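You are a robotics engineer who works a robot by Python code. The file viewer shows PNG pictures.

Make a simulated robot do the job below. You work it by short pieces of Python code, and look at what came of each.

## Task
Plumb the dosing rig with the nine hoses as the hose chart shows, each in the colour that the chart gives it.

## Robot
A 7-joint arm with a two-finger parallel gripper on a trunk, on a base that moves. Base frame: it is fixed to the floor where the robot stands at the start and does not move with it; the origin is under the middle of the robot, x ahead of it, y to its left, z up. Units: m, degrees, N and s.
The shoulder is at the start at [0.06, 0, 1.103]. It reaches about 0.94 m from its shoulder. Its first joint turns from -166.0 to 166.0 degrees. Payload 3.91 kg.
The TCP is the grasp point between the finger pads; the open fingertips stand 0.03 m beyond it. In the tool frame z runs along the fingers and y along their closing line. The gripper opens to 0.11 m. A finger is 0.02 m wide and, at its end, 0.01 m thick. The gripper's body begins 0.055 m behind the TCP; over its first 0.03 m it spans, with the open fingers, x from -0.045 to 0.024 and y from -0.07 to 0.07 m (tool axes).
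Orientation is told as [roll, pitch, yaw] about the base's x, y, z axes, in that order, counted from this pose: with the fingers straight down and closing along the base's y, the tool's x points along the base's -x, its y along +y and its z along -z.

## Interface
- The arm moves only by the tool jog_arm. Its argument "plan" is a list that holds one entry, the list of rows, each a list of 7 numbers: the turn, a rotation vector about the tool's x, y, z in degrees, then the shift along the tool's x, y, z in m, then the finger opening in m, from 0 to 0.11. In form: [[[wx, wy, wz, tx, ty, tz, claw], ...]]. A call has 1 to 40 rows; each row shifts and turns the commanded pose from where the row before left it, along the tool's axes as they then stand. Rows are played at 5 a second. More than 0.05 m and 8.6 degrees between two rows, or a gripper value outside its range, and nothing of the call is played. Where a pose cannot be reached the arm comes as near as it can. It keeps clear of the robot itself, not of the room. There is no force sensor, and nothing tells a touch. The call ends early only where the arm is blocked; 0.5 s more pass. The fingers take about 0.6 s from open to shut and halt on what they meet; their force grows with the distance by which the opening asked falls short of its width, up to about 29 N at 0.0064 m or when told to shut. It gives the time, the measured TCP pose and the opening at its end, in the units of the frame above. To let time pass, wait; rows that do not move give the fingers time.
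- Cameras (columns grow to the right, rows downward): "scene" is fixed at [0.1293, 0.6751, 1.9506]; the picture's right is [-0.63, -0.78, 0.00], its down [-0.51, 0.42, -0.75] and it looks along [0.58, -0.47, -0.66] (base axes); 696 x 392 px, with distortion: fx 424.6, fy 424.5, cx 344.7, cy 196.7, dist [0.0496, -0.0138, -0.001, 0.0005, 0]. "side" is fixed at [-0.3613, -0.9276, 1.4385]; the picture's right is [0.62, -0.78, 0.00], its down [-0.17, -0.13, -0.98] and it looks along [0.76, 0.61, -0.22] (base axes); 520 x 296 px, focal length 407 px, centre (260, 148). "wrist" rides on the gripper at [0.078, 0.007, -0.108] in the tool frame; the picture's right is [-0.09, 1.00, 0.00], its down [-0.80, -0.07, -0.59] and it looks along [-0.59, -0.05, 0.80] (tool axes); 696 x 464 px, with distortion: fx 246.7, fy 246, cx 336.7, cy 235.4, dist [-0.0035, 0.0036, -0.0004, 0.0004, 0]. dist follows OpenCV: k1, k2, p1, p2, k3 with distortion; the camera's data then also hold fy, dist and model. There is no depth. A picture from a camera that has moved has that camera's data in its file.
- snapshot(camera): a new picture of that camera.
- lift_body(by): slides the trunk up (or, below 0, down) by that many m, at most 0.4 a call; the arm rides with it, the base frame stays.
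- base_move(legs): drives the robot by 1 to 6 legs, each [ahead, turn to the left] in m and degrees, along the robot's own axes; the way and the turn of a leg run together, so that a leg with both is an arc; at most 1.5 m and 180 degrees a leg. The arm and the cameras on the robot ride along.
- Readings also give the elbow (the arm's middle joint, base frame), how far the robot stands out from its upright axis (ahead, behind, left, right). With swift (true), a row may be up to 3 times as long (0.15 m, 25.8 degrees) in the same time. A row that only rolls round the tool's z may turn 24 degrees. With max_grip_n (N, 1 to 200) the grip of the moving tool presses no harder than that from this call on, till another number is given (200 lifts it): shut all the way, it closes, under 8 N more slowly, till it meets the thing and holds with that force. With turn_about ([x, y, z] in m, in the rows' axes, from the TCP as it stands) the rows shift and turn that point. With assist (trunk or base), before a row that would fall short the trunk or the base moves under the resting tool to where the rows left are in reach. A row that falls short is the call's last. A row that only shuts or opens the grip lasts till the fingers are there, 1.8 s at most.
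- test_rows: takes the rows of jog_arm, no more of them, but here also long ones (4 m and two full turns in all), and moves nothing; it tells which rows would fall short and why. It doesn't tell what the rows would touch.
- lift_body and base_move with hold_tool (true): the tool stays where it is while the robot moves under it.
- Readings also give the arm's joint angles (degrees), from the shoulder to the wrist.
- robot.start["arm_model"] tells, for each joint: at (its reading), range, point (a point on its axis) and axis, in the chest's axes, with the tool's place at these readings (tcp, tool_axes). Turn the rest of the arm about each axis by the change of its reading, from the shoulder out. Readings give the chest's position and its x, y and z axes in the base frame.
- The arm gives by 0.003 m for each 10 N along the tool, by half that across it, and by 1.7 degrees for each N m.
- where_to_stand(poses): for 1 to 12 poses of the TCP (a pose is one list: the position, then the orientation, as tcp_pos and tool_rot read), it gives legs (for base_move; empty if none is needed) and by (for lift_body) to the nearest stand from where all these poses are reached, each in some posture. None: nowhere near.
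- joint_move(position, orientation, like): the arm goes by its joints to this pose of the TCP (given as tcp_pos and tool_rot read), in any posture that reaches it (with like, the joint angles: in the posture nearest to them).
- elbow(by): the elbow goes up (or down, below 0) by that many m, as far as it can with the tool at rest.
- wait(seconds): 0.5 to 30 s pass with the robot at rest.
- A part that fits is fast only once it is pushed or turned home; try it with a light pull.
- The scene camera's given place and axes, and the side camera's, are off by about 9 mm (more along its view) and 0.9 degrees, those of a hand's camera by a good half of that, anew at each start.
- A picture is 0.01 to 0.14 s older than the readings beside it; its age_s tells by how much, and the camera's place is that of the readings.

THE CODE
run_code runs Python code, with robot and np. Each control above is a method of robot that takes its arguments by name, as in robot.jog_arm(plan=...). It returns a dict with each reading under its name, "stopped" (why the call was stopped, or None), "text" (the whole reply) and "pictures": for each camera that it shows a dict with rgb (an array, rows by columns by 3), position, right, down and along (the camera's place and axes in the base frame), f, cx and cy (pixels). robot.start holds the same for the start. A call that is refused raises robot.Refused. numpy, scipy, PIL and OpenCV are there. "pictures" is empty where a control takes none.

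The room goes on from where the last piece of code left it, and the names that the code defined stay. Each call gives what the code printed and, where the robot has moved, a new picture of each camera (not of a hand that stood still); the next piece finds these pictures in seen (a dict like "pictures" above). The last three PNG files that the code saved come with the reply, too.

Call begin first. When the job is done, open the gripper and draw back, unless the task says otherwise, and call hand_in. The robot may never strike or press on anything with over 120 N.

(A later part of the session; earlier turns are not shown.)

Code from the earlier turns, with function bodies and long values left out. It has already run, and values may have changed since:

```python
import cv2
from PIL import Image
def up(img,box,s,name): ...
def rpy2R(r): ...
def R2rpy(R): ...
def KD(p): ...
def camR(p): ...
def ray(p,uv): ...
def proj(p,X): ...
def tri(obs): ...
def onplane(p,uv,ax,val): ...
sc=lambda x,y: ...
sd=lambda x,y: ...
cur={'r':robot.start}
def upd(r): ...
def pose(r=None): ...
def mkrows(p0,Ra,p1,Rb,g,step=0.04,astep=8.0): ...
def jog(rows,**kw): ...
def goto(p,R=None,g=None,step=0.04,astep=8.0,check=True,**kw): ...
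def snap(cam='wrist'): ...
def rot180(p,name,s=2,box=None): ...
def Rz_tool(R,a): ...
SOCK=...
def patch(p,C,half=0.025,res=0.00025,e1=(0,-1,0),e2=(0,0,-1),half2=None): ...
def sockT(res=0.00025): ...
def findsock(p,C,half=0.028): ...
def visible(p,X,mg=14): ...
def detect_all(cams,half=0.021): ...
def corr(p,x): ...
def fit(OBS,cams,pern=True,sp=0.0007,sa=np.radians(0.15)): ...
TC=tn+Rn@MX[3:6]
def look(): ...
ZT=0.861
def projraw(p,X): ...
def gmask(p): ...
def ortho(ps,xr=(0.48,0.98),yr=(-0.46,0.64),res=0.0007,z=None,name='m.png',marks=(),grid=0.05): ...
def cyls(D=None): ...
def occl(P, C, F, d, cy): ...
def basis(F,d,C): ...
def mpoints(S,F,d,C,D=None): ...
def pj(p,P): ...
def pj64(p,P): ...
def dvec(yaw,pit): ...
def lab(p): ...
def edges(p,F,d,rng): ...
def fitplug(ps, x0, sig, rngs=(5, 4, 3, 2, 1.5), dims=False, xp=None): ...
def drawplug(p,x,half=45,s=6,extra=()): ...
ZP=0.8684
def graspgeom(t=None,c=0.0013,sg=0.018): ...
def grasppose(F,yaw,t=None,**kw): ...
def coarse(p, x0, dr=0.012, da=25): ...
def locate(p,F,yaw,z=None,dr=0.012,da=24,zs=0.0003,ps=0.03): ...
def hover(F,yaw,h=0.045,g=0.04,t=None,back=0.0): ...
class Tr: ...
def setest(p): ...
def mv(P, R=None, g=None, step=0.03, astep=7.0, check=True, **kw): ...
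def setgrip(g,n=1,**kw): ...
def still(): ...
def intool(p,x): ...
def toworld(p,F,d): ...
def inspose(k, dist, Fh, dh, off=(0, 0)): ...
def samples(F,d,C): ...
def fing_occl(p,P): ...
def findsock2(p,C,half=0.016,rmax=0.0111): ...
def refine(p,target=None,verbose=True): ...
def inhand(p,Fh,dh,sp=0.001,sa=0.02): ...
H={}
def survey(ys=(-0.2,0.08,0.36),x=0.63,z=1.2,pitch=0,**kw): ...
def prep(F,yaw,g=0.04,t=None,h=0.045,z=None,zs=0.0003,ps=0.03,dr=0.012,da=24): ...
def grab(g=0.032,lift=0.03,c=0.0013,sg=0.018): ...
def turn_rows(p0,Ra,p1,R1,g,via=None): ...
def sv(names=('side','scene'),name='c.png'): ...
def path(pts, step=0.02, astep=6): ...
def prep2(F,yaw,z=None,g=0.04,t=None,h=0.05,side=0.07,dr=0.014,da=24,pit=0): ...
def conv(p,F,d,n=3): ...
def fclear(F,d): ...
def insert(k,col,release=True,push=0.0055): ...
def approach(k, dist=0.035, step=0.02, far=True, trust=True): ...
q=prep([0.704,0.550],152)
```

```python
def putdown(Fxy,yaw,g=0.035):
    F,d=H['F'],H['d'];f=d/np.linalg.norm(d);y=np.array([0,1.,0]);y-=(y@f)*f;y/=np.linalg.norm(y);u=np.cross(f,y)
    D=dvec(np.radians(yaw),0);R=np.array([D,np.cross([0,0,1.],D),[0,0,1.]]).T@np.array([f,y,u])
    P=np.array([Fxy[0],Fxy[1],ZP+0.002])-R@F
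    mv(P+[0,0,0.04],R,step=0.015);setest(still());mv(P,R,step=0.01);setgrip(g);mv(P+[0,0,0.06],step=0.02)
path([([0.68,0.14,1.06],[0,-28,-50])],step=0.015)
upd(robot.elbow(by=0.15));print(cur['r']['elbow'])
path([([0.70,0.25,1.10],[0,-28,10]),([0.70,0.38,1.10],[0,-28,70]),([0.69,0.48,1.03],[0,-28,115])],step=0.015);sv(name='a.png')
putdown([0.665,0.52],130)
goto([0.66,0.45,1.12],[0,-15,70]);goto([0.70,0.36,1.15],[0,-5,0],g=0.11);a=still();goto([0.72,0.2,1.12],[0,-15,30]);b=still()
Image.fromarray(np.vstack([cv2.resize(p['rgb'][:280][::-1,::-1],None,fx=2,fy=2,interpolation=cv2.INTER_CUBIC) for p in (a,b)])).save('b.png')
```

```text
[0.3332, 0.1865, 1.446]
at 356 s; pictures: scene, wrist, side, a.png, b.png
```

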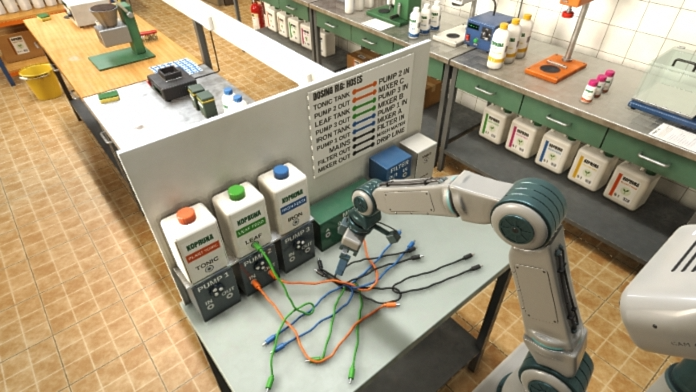

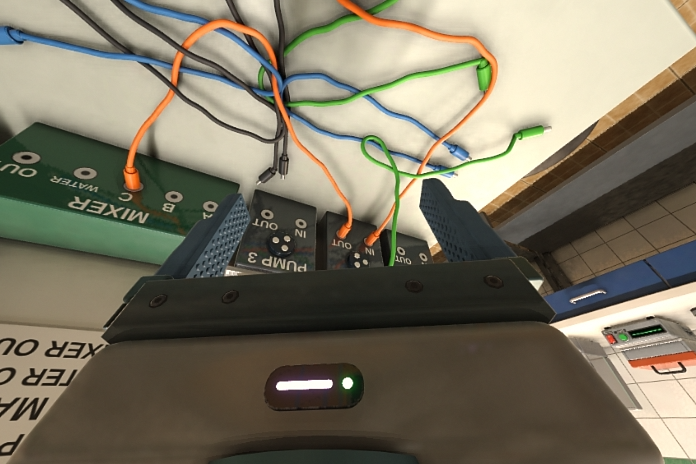

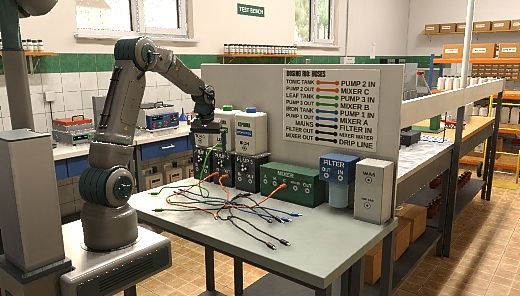

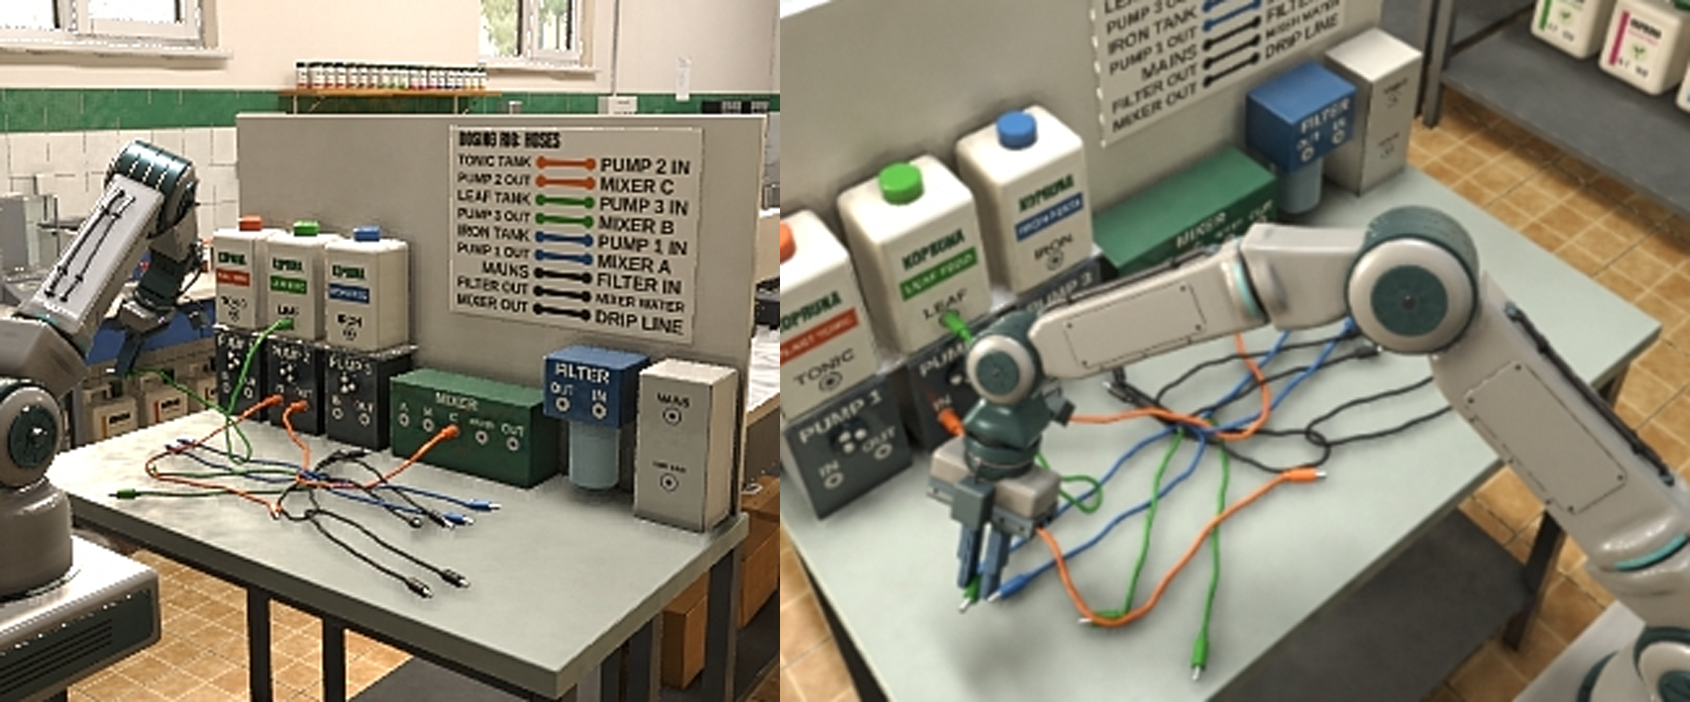

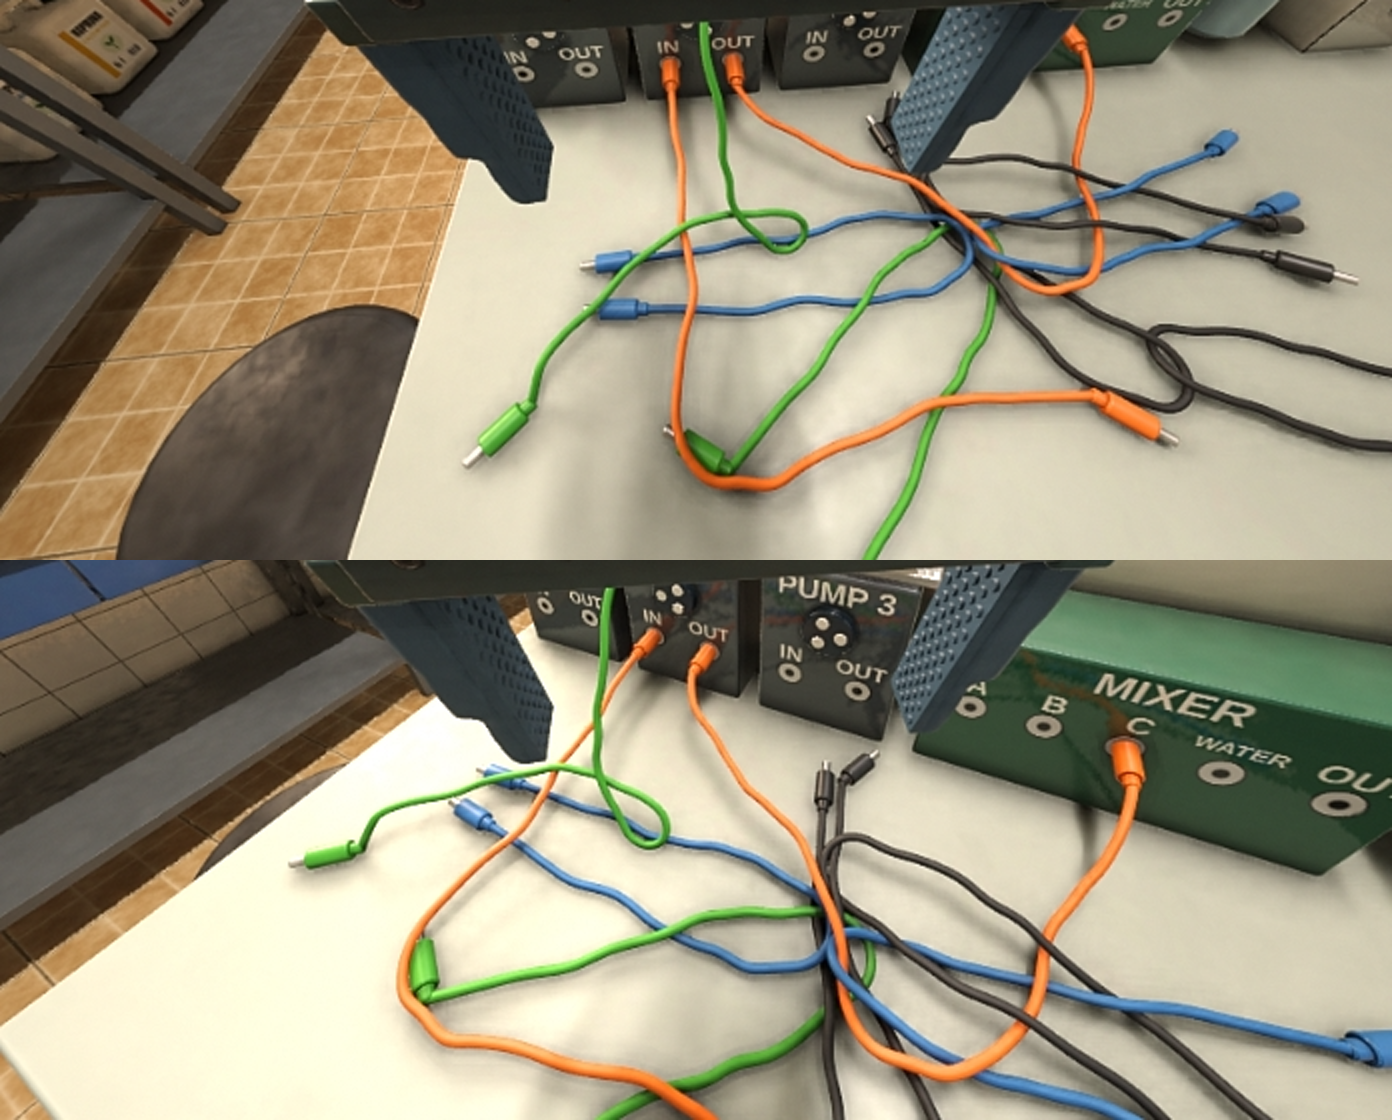

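```python
cv_=lambda X,Y:(695-((X+.5)/2-.5),279-((Y+.5)/2-.5))
def curve3d(pa,ptsa,pb,ptsb):
    # for each point of polyline a, intersect its ray with polyline b
    B=np.array(ptsb,float);B=np.vstack([np.linspace(B[i],B[i+1],20) for i in range(len(B)-1)])
    out=[]
    for uv in ptsa:
        c=[tri([(pa,uv),(pb,tuple(w))]) for w in B];j=int(np.argmin([e[1][0] for e in c]));out.append(np.r_[c[j][0],c[j][1][0]])
    return np.array(out)
for A,B in (((804,228),(664,830-560)),((785,250),(648,846-560)),((775,212),(635,795-560)),((735,213),(600,775-560))):
    print(tri([(a,cv_(*A)),(b,cv_(*B))]))
goto([0.775,0.30,0.99],[0,0,0],g=0.03);c=still()
goto([0.80,0.27,0.99],[0,0,45],g=0.03);d_=still()
Image.fromarray(np.vstack([cv2.resize(p['rgb'][:280][::-1,::-1],None,fx=2,fy=2,interpolation=cv2.INTER_CUBIC) for p in (c,d_)])).save('b.png')
```

```text
(array([0.7911, 0.2878, 0.8792]), [0.0004367683577178268, 0.0004367683577181284])
(array([0.7857, 0.302 , 0.854 ]), [0.0004213818507801817, 0.00042138185078019735])
(array([0.7956, 0.3125, 0.9018]), [0.0005222472258824406, 0.0005222472258827009])
(array([0.7962, 0.3439, 0.9061]), [0.0003558914506016748, 0.00035589145060157536])
pose err [ 0.0004 -0.0031 -0.0022] 0.1731546681208627
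at 360 s; pictures: scene, wrist, side, b.png
```

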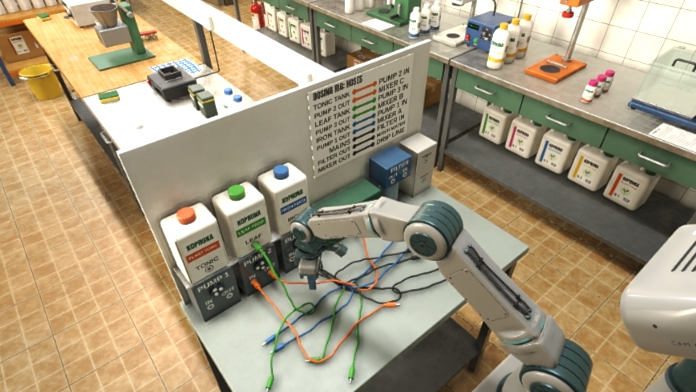

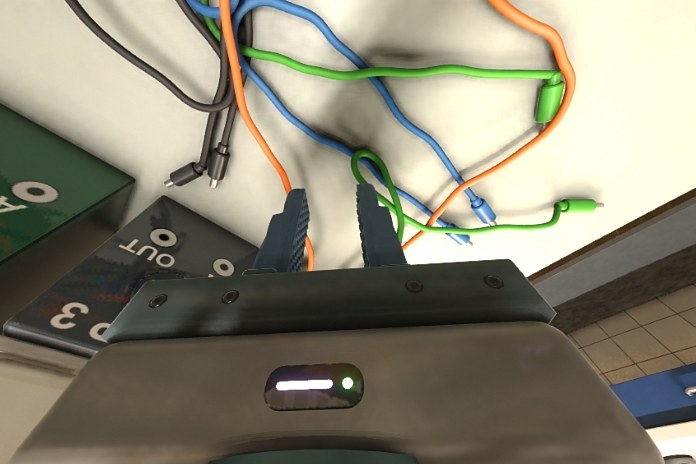

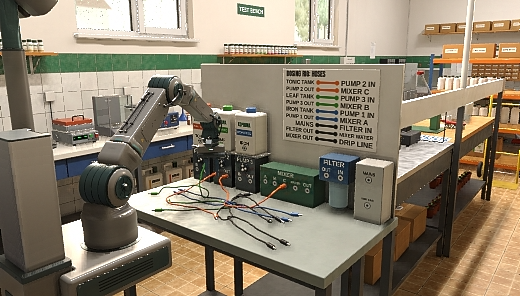

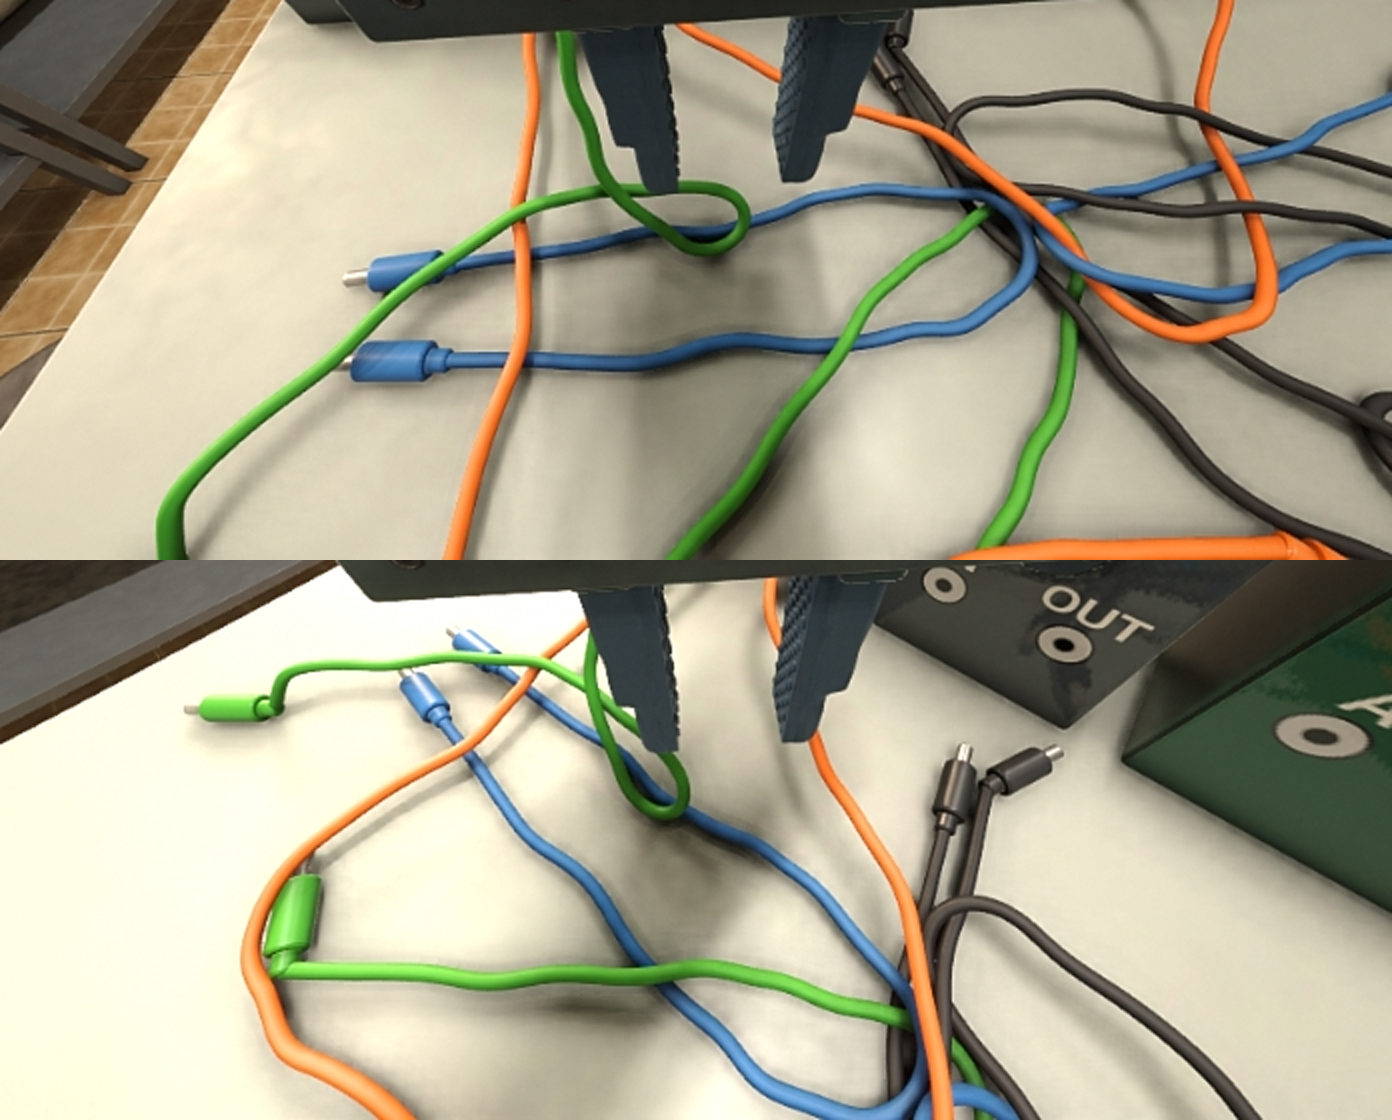

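```python
for A,B in (((745,215),(685,795-560)),((705,187),(668,755-560)),((612,192),(592,690-560)),((705,248),(668,812-560))):
    print(tri([(c,cv_(*A)),(d_,cv_(*B))]))
G=np.array([0.797,0.308,0.897]);R=rpy2R([0,-10,85])
P=G-R@np.array([0,0,0.022])
goto(P+[0,-0.01,0.05],R,g=0.026);e=still();setest(e)
im=drawplug(e,np.r_[G+[0,0.01,0],np.pi/2,0],90,4,[G]);Image.fromarray(im).save('a.png')
```

```text
(array([0.7925, 0.2879, 0.8793]), [0.0013374844133658282, 0.0013374844133658098])
(array([0.8009, 0.3047, 0.89  ]), [0.0009549223705976963, 0.0009549223705978093])
(array([0.7941, 0.344 , 0.9103]), [0.0008954275594748672, 0.0008954275594749304])
(array([0.795 , 0.3062, 0.8231]), [0.0016803887751113218, 0.001680388775111151])
at 362 s; pictures: scene, wrist, side, a.png
```

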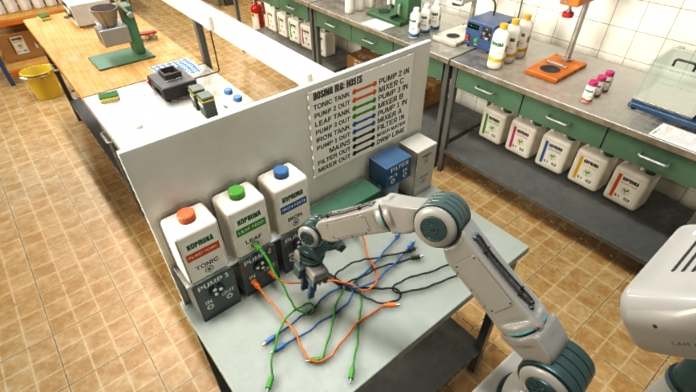

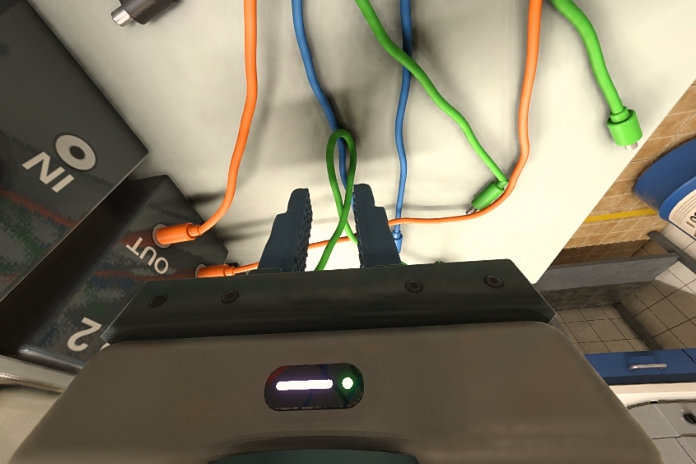

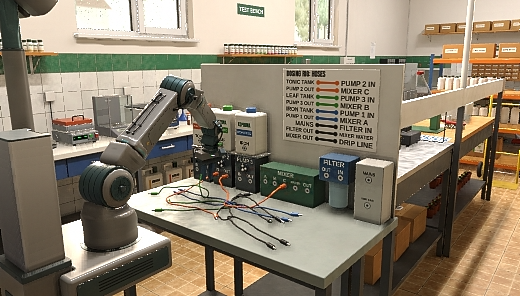

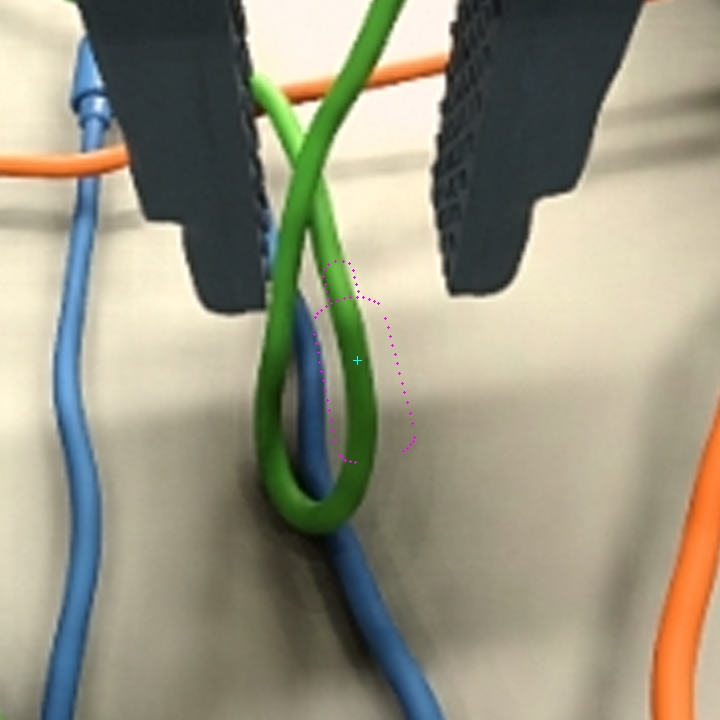

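```python
G=np.array([0.7995,0.307,0.891]);R=rpy2R([0,-10,88])
P=G-R@np.array([0,0,0.021])
mv(P+[0,0,0.025],R,g=0.013);setgrip(0.013);e1=still()
mv(P,R,step=0.006);e2=still()
print(setgrip(0.0));mv(P+[0,0,0.03],step=0.01);e3=still()
Image.fromarray(np.hstack([cv2.resize(p['rgb'][90:270,250:420][::-1,::-1],None,fx=3,fy=3,interpolation=cv2.INTER_CUBIC) for p in (e1,e2,e3)])).save('b.png')
```

```text
0.0054
at 368 s; pictures: scene, wrist, side, b.png
```

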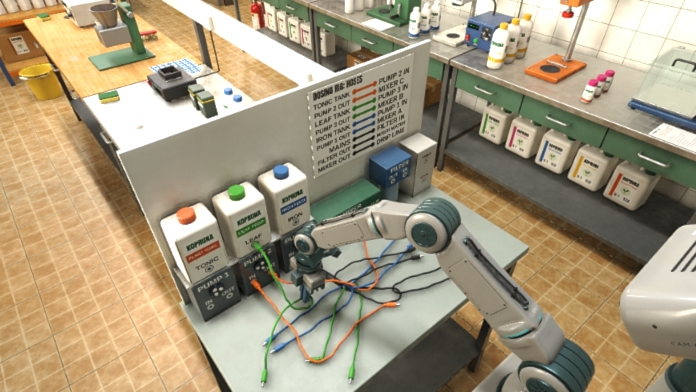

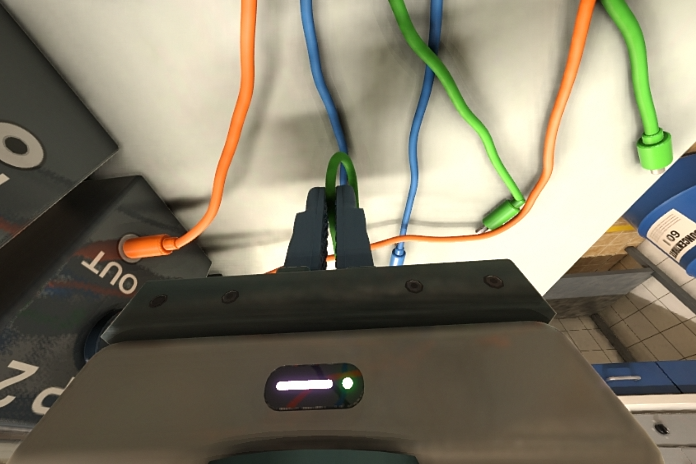

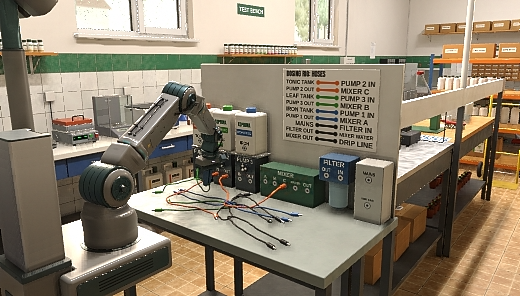

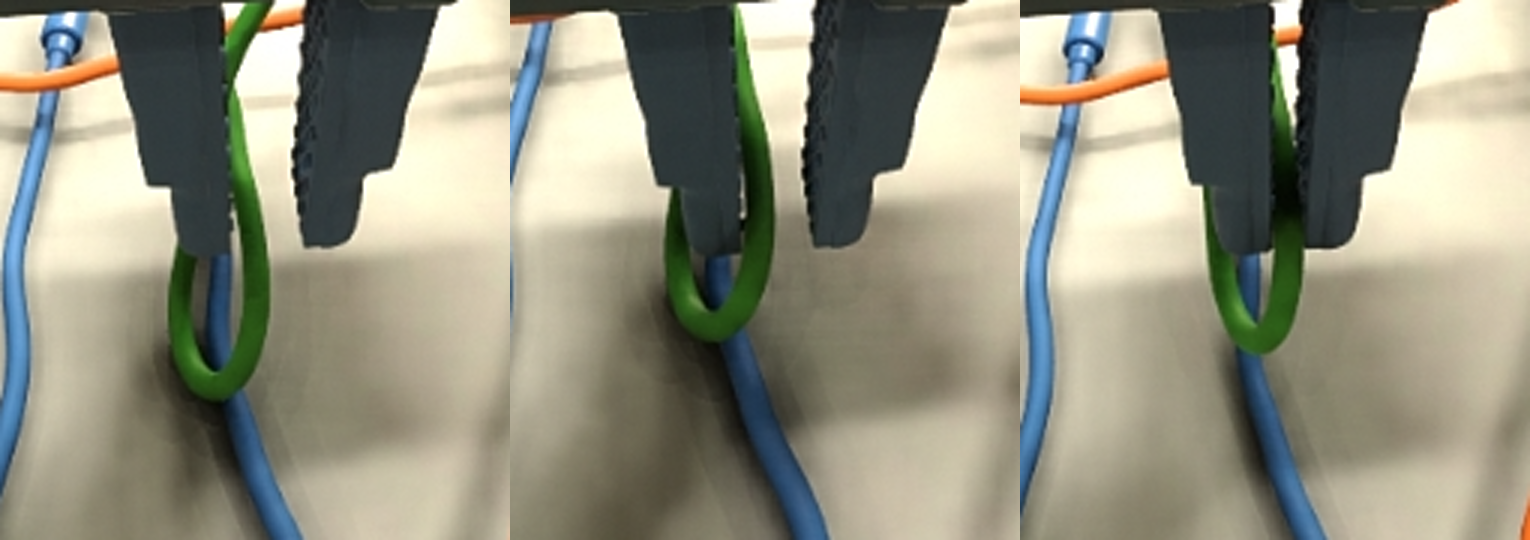

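```python
path([([0.74,0.30,1.06],[0,-5,80]),([0.70,0.32,1.17],[0,10,70])],step=0.015);sv(name='a.png')
path([([0.70,0.33,1.17],[0,10,10]),([0.70,0.32,1.17],[0,10,-50])],step=0.015,astep=5);robot.wait(seconds=1);sv()
```

```text
at 381 s; pictures: scene, wrist, side, a.png, c.png
```

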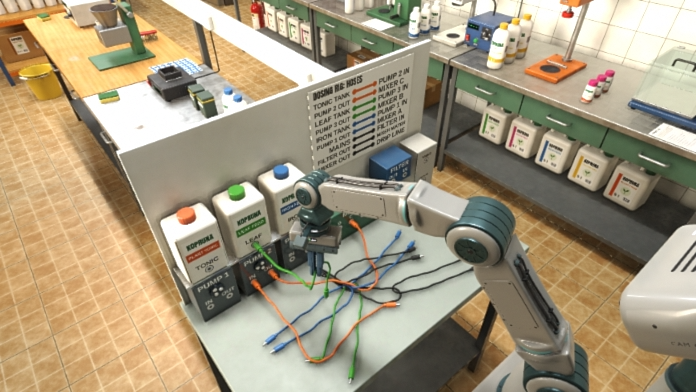

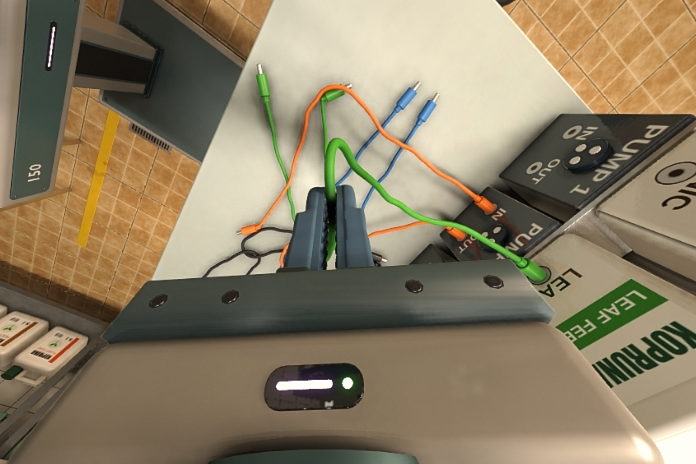

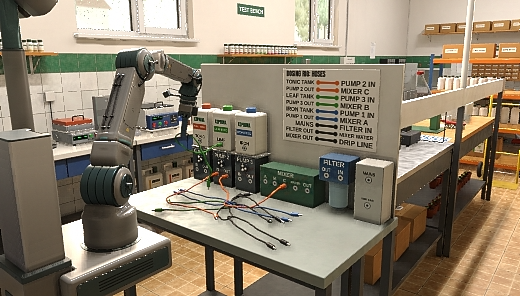

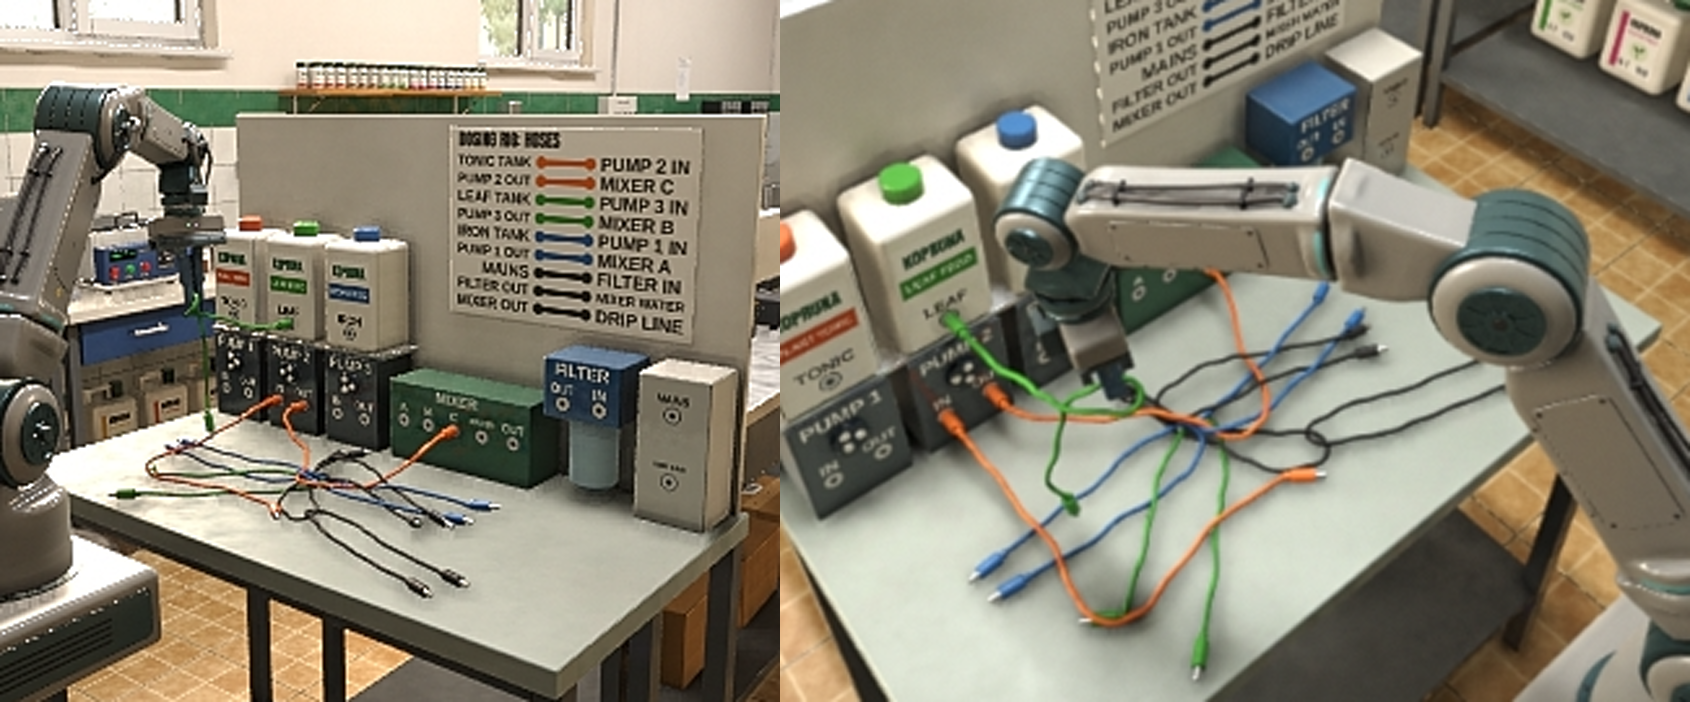

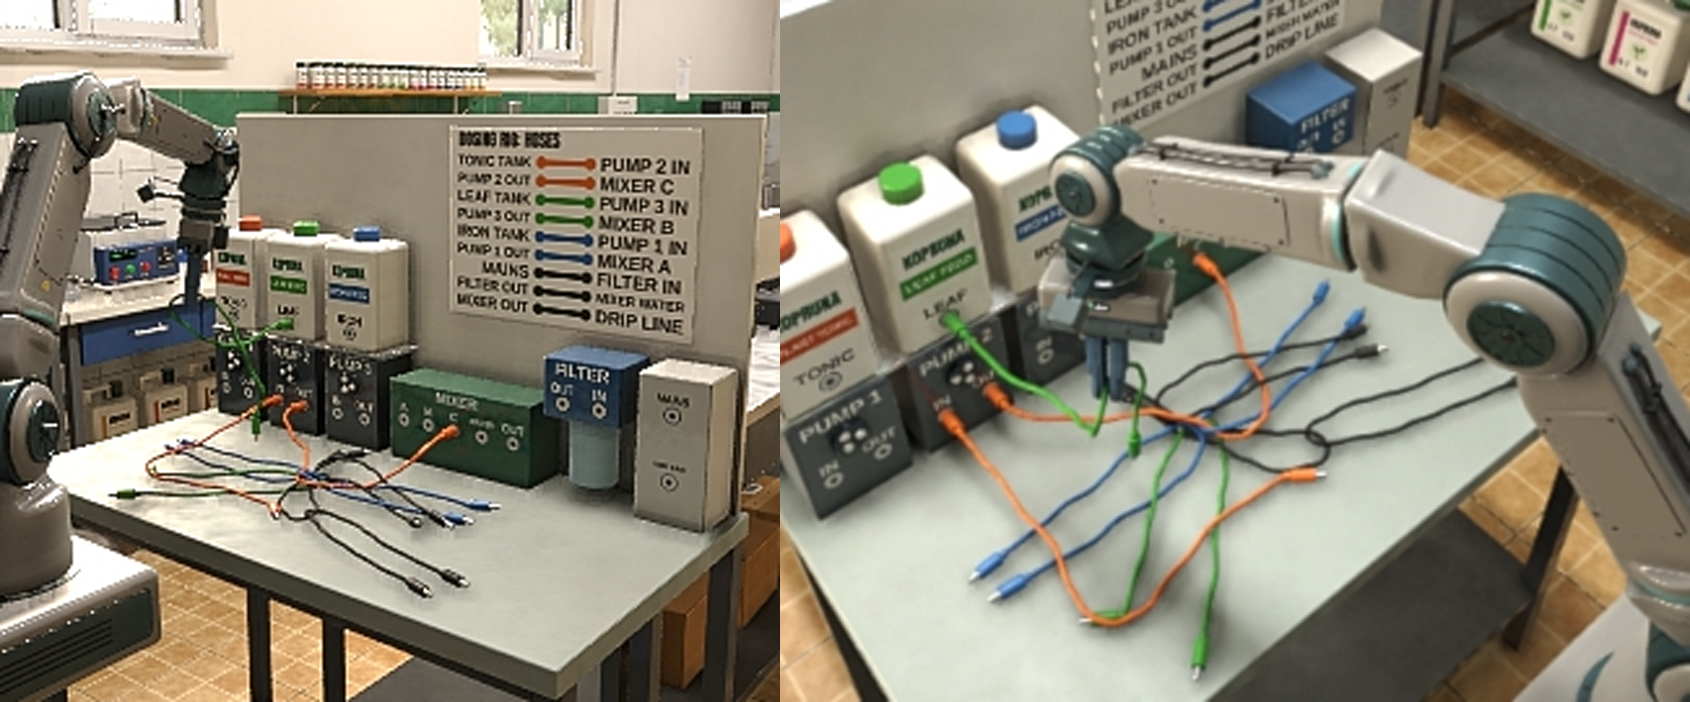

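```python
path([([0.68,0.30,1.16],[0,-10,-115]),([0.68,0.29,1.09],[0,-15,-115]),([0.70,0.33,1.0],[0,-15,-115]),([0.715,0.345,0.95],[0,-15,-110])],step=0.012,astep=5)
robot.wait(seconds=0.5);sv(name='a.png')
```

```text
at 389 s; pictures: scene, wrist, side, a.png
```

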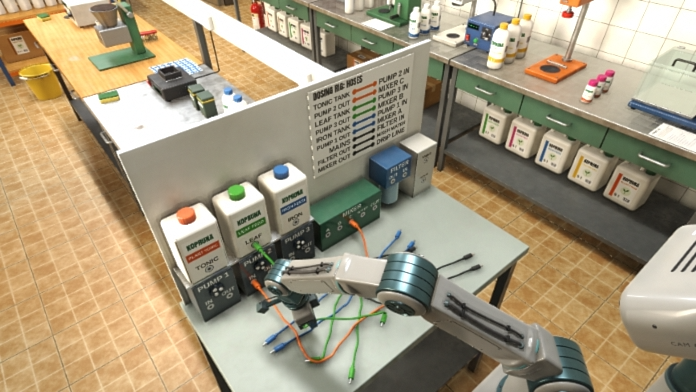

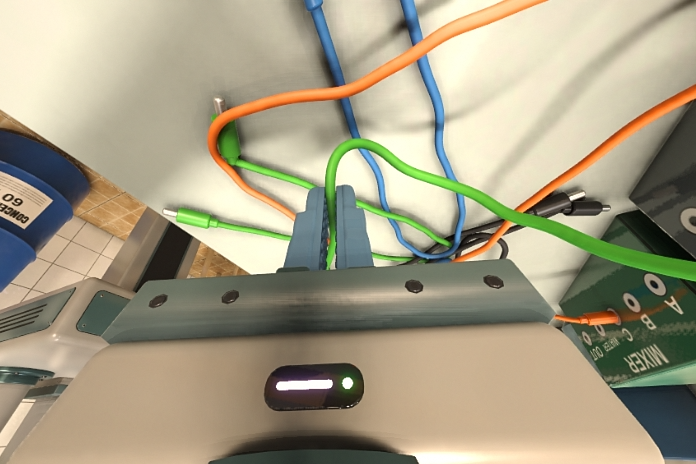

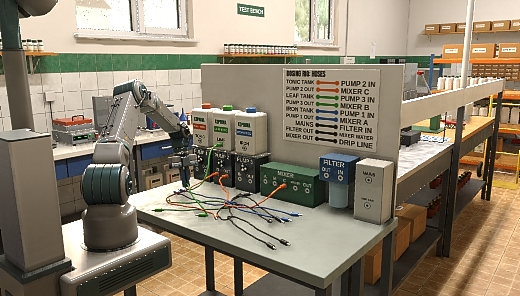

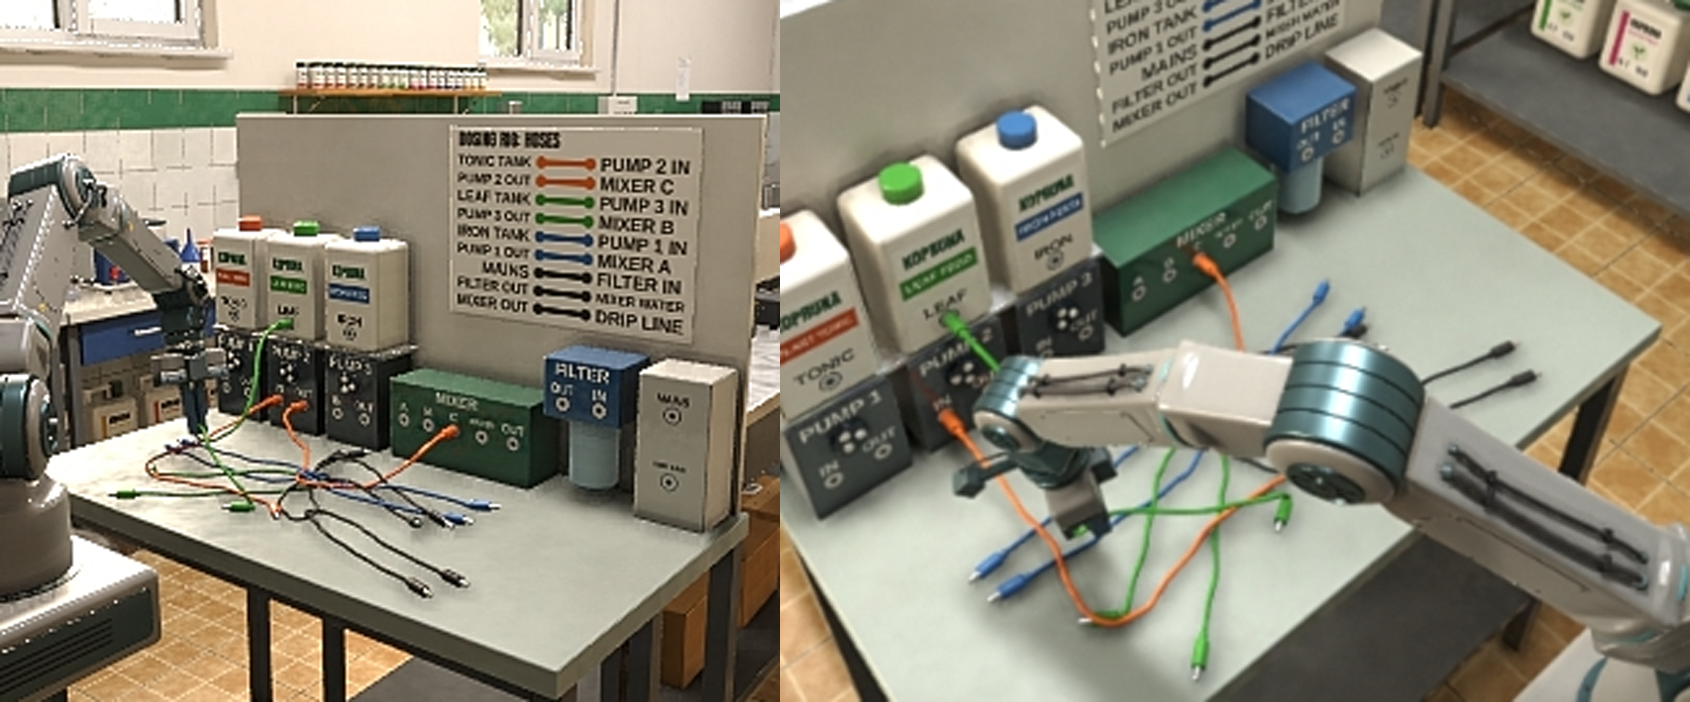

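```python
mv([0.725,0.355,0.915],step=0.012);setgrip(0.025);mv([0.72,0.35,1.06],step=0.02)
goto([0.68,0.34,1.15],[0,0,-40])
SV=survey()
```

```text
at 403 s; pictures: scene, wrist, side, m.png
```

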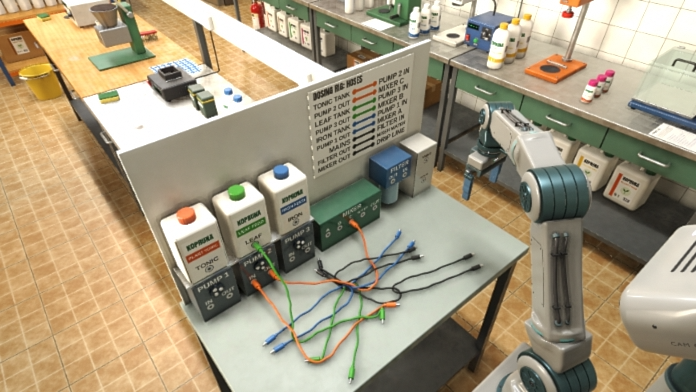

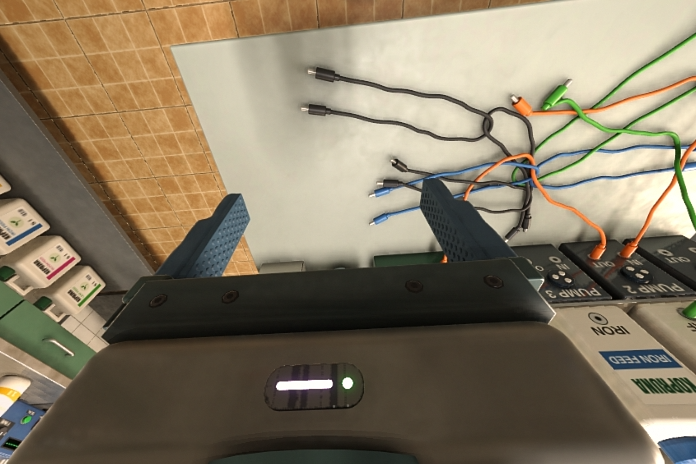

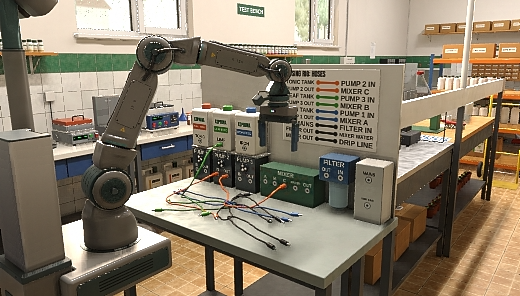

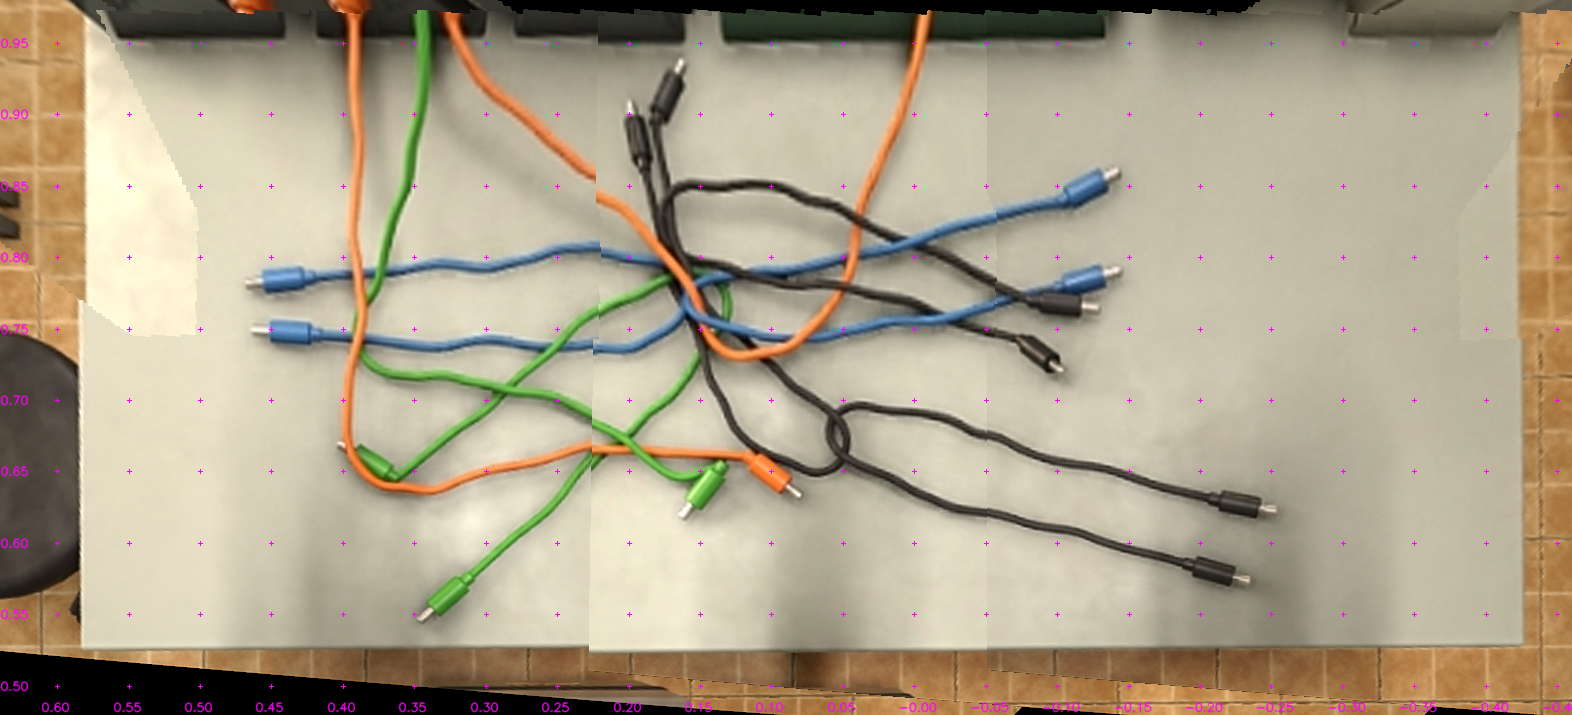

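```python
goto([0.66,0.1,1.08],[0,-10,70],g=0.04)
prep2([0.628,0.156],143,side=-0.07)
```

```text
plug [0.6296 0.1546 0.8694] [141.1369 -12.5903] q 0.55 n 112 [9.5, 39.3, 13.0, 103.1, 10.9, 60.8, -147.9]
at 410 s; pictures: scene, wrist, side, a.png
```

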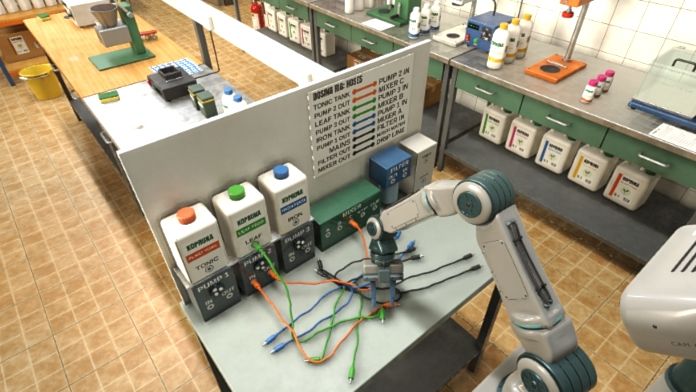

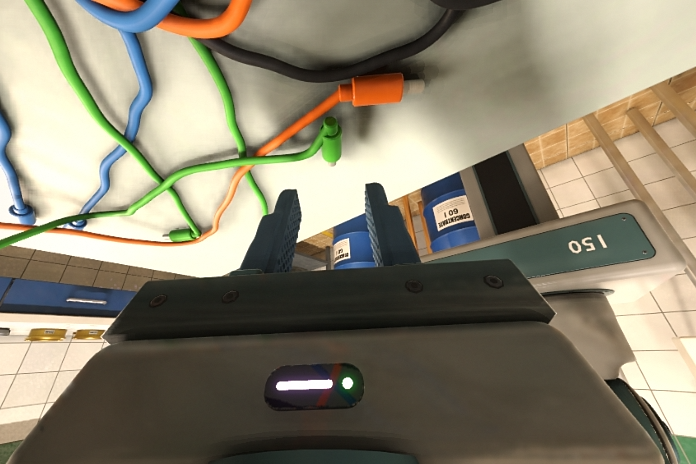

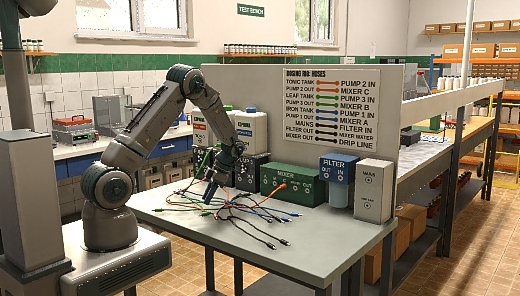

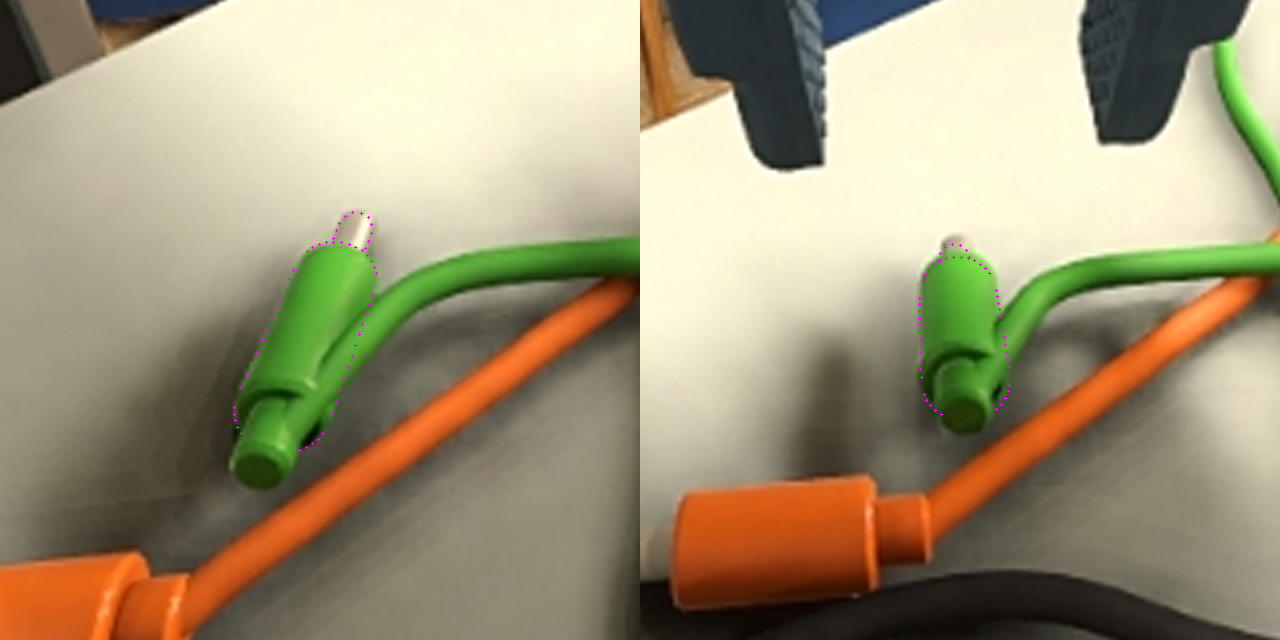

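```python
def hoselook(G,yaw,g=0.024,h=0.06,t=10):
    R=rpy2R([0,-t,yaw]);G=np.array(G,float);P=G-R@np.array([0,0,0.024])
    Y=np.cross([0,0,1.],dvec(np.radians(yaw),0))
    goto(P+[0,0,h+0.03]+0.06*Y,R,g=g);pa=still();setest(pa);mv(P+[0,0,h],R);pb=still();setest(pb)
    ims=[]
    for p in (pa,pb):
        c=np.round(pj64(p,G[None])[0]);s=4;half=80
        M=np.array([[s,0,-s*(c[0]-half)],[0,s,-s*(c[1]-half)]],float)
        im=cv2.warpAffine(p['rgb'],M,(2*half*s,2*half*s),flags=cv2.INTER_CUBIC)
        for z,col in ((0.864,(255,0,0)),(0.874,(255,0,255)),(0.884,(0,0,255))):
            for o in (-0.01,0,0.01):
                X=np.r_[G[:2],z]+o*Y
                cv2.drawMarker(im,tuple(int(round(a)) for a in M@np.r_[pj64(p,X[None])[0],1]),col,cv2.MARKER_CROSS,11 if o==0 else 5,1)
        ims.append(im[::-1,::-1])
    Image.fromarray(np.hstack(ims)).save('a.png');H.update(G=G,R=R,pa=pa,pb=pb,Y=Y)
def hosegrab(G=None,lift=0.03):
    G=H['G'] if G is None else np.array(G,float);R=H['R'];P=G-R@np.array([0,0,0.024])
    low=(P+R@np.array([0.01,0,0.03]))[2]
    if low<ZT+0.0013: P[2]+=ZT+0.0013-low
    mv(P+[0,0,0.02],R);mv(P,R,step=0.008);g=setgrip(0.0);mv(P+[0,0,lift],step=0.012);print('gap',g);return g
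goto([0.66,0.2,1.03],[0,-10,50]);goto([0.68,0.22,1.03],[0,-10,-40])
hoselook([0.693,0.238,0.874],-115)
```

```text
at 421 s; pictures: scene, wrist, side, a.png
```

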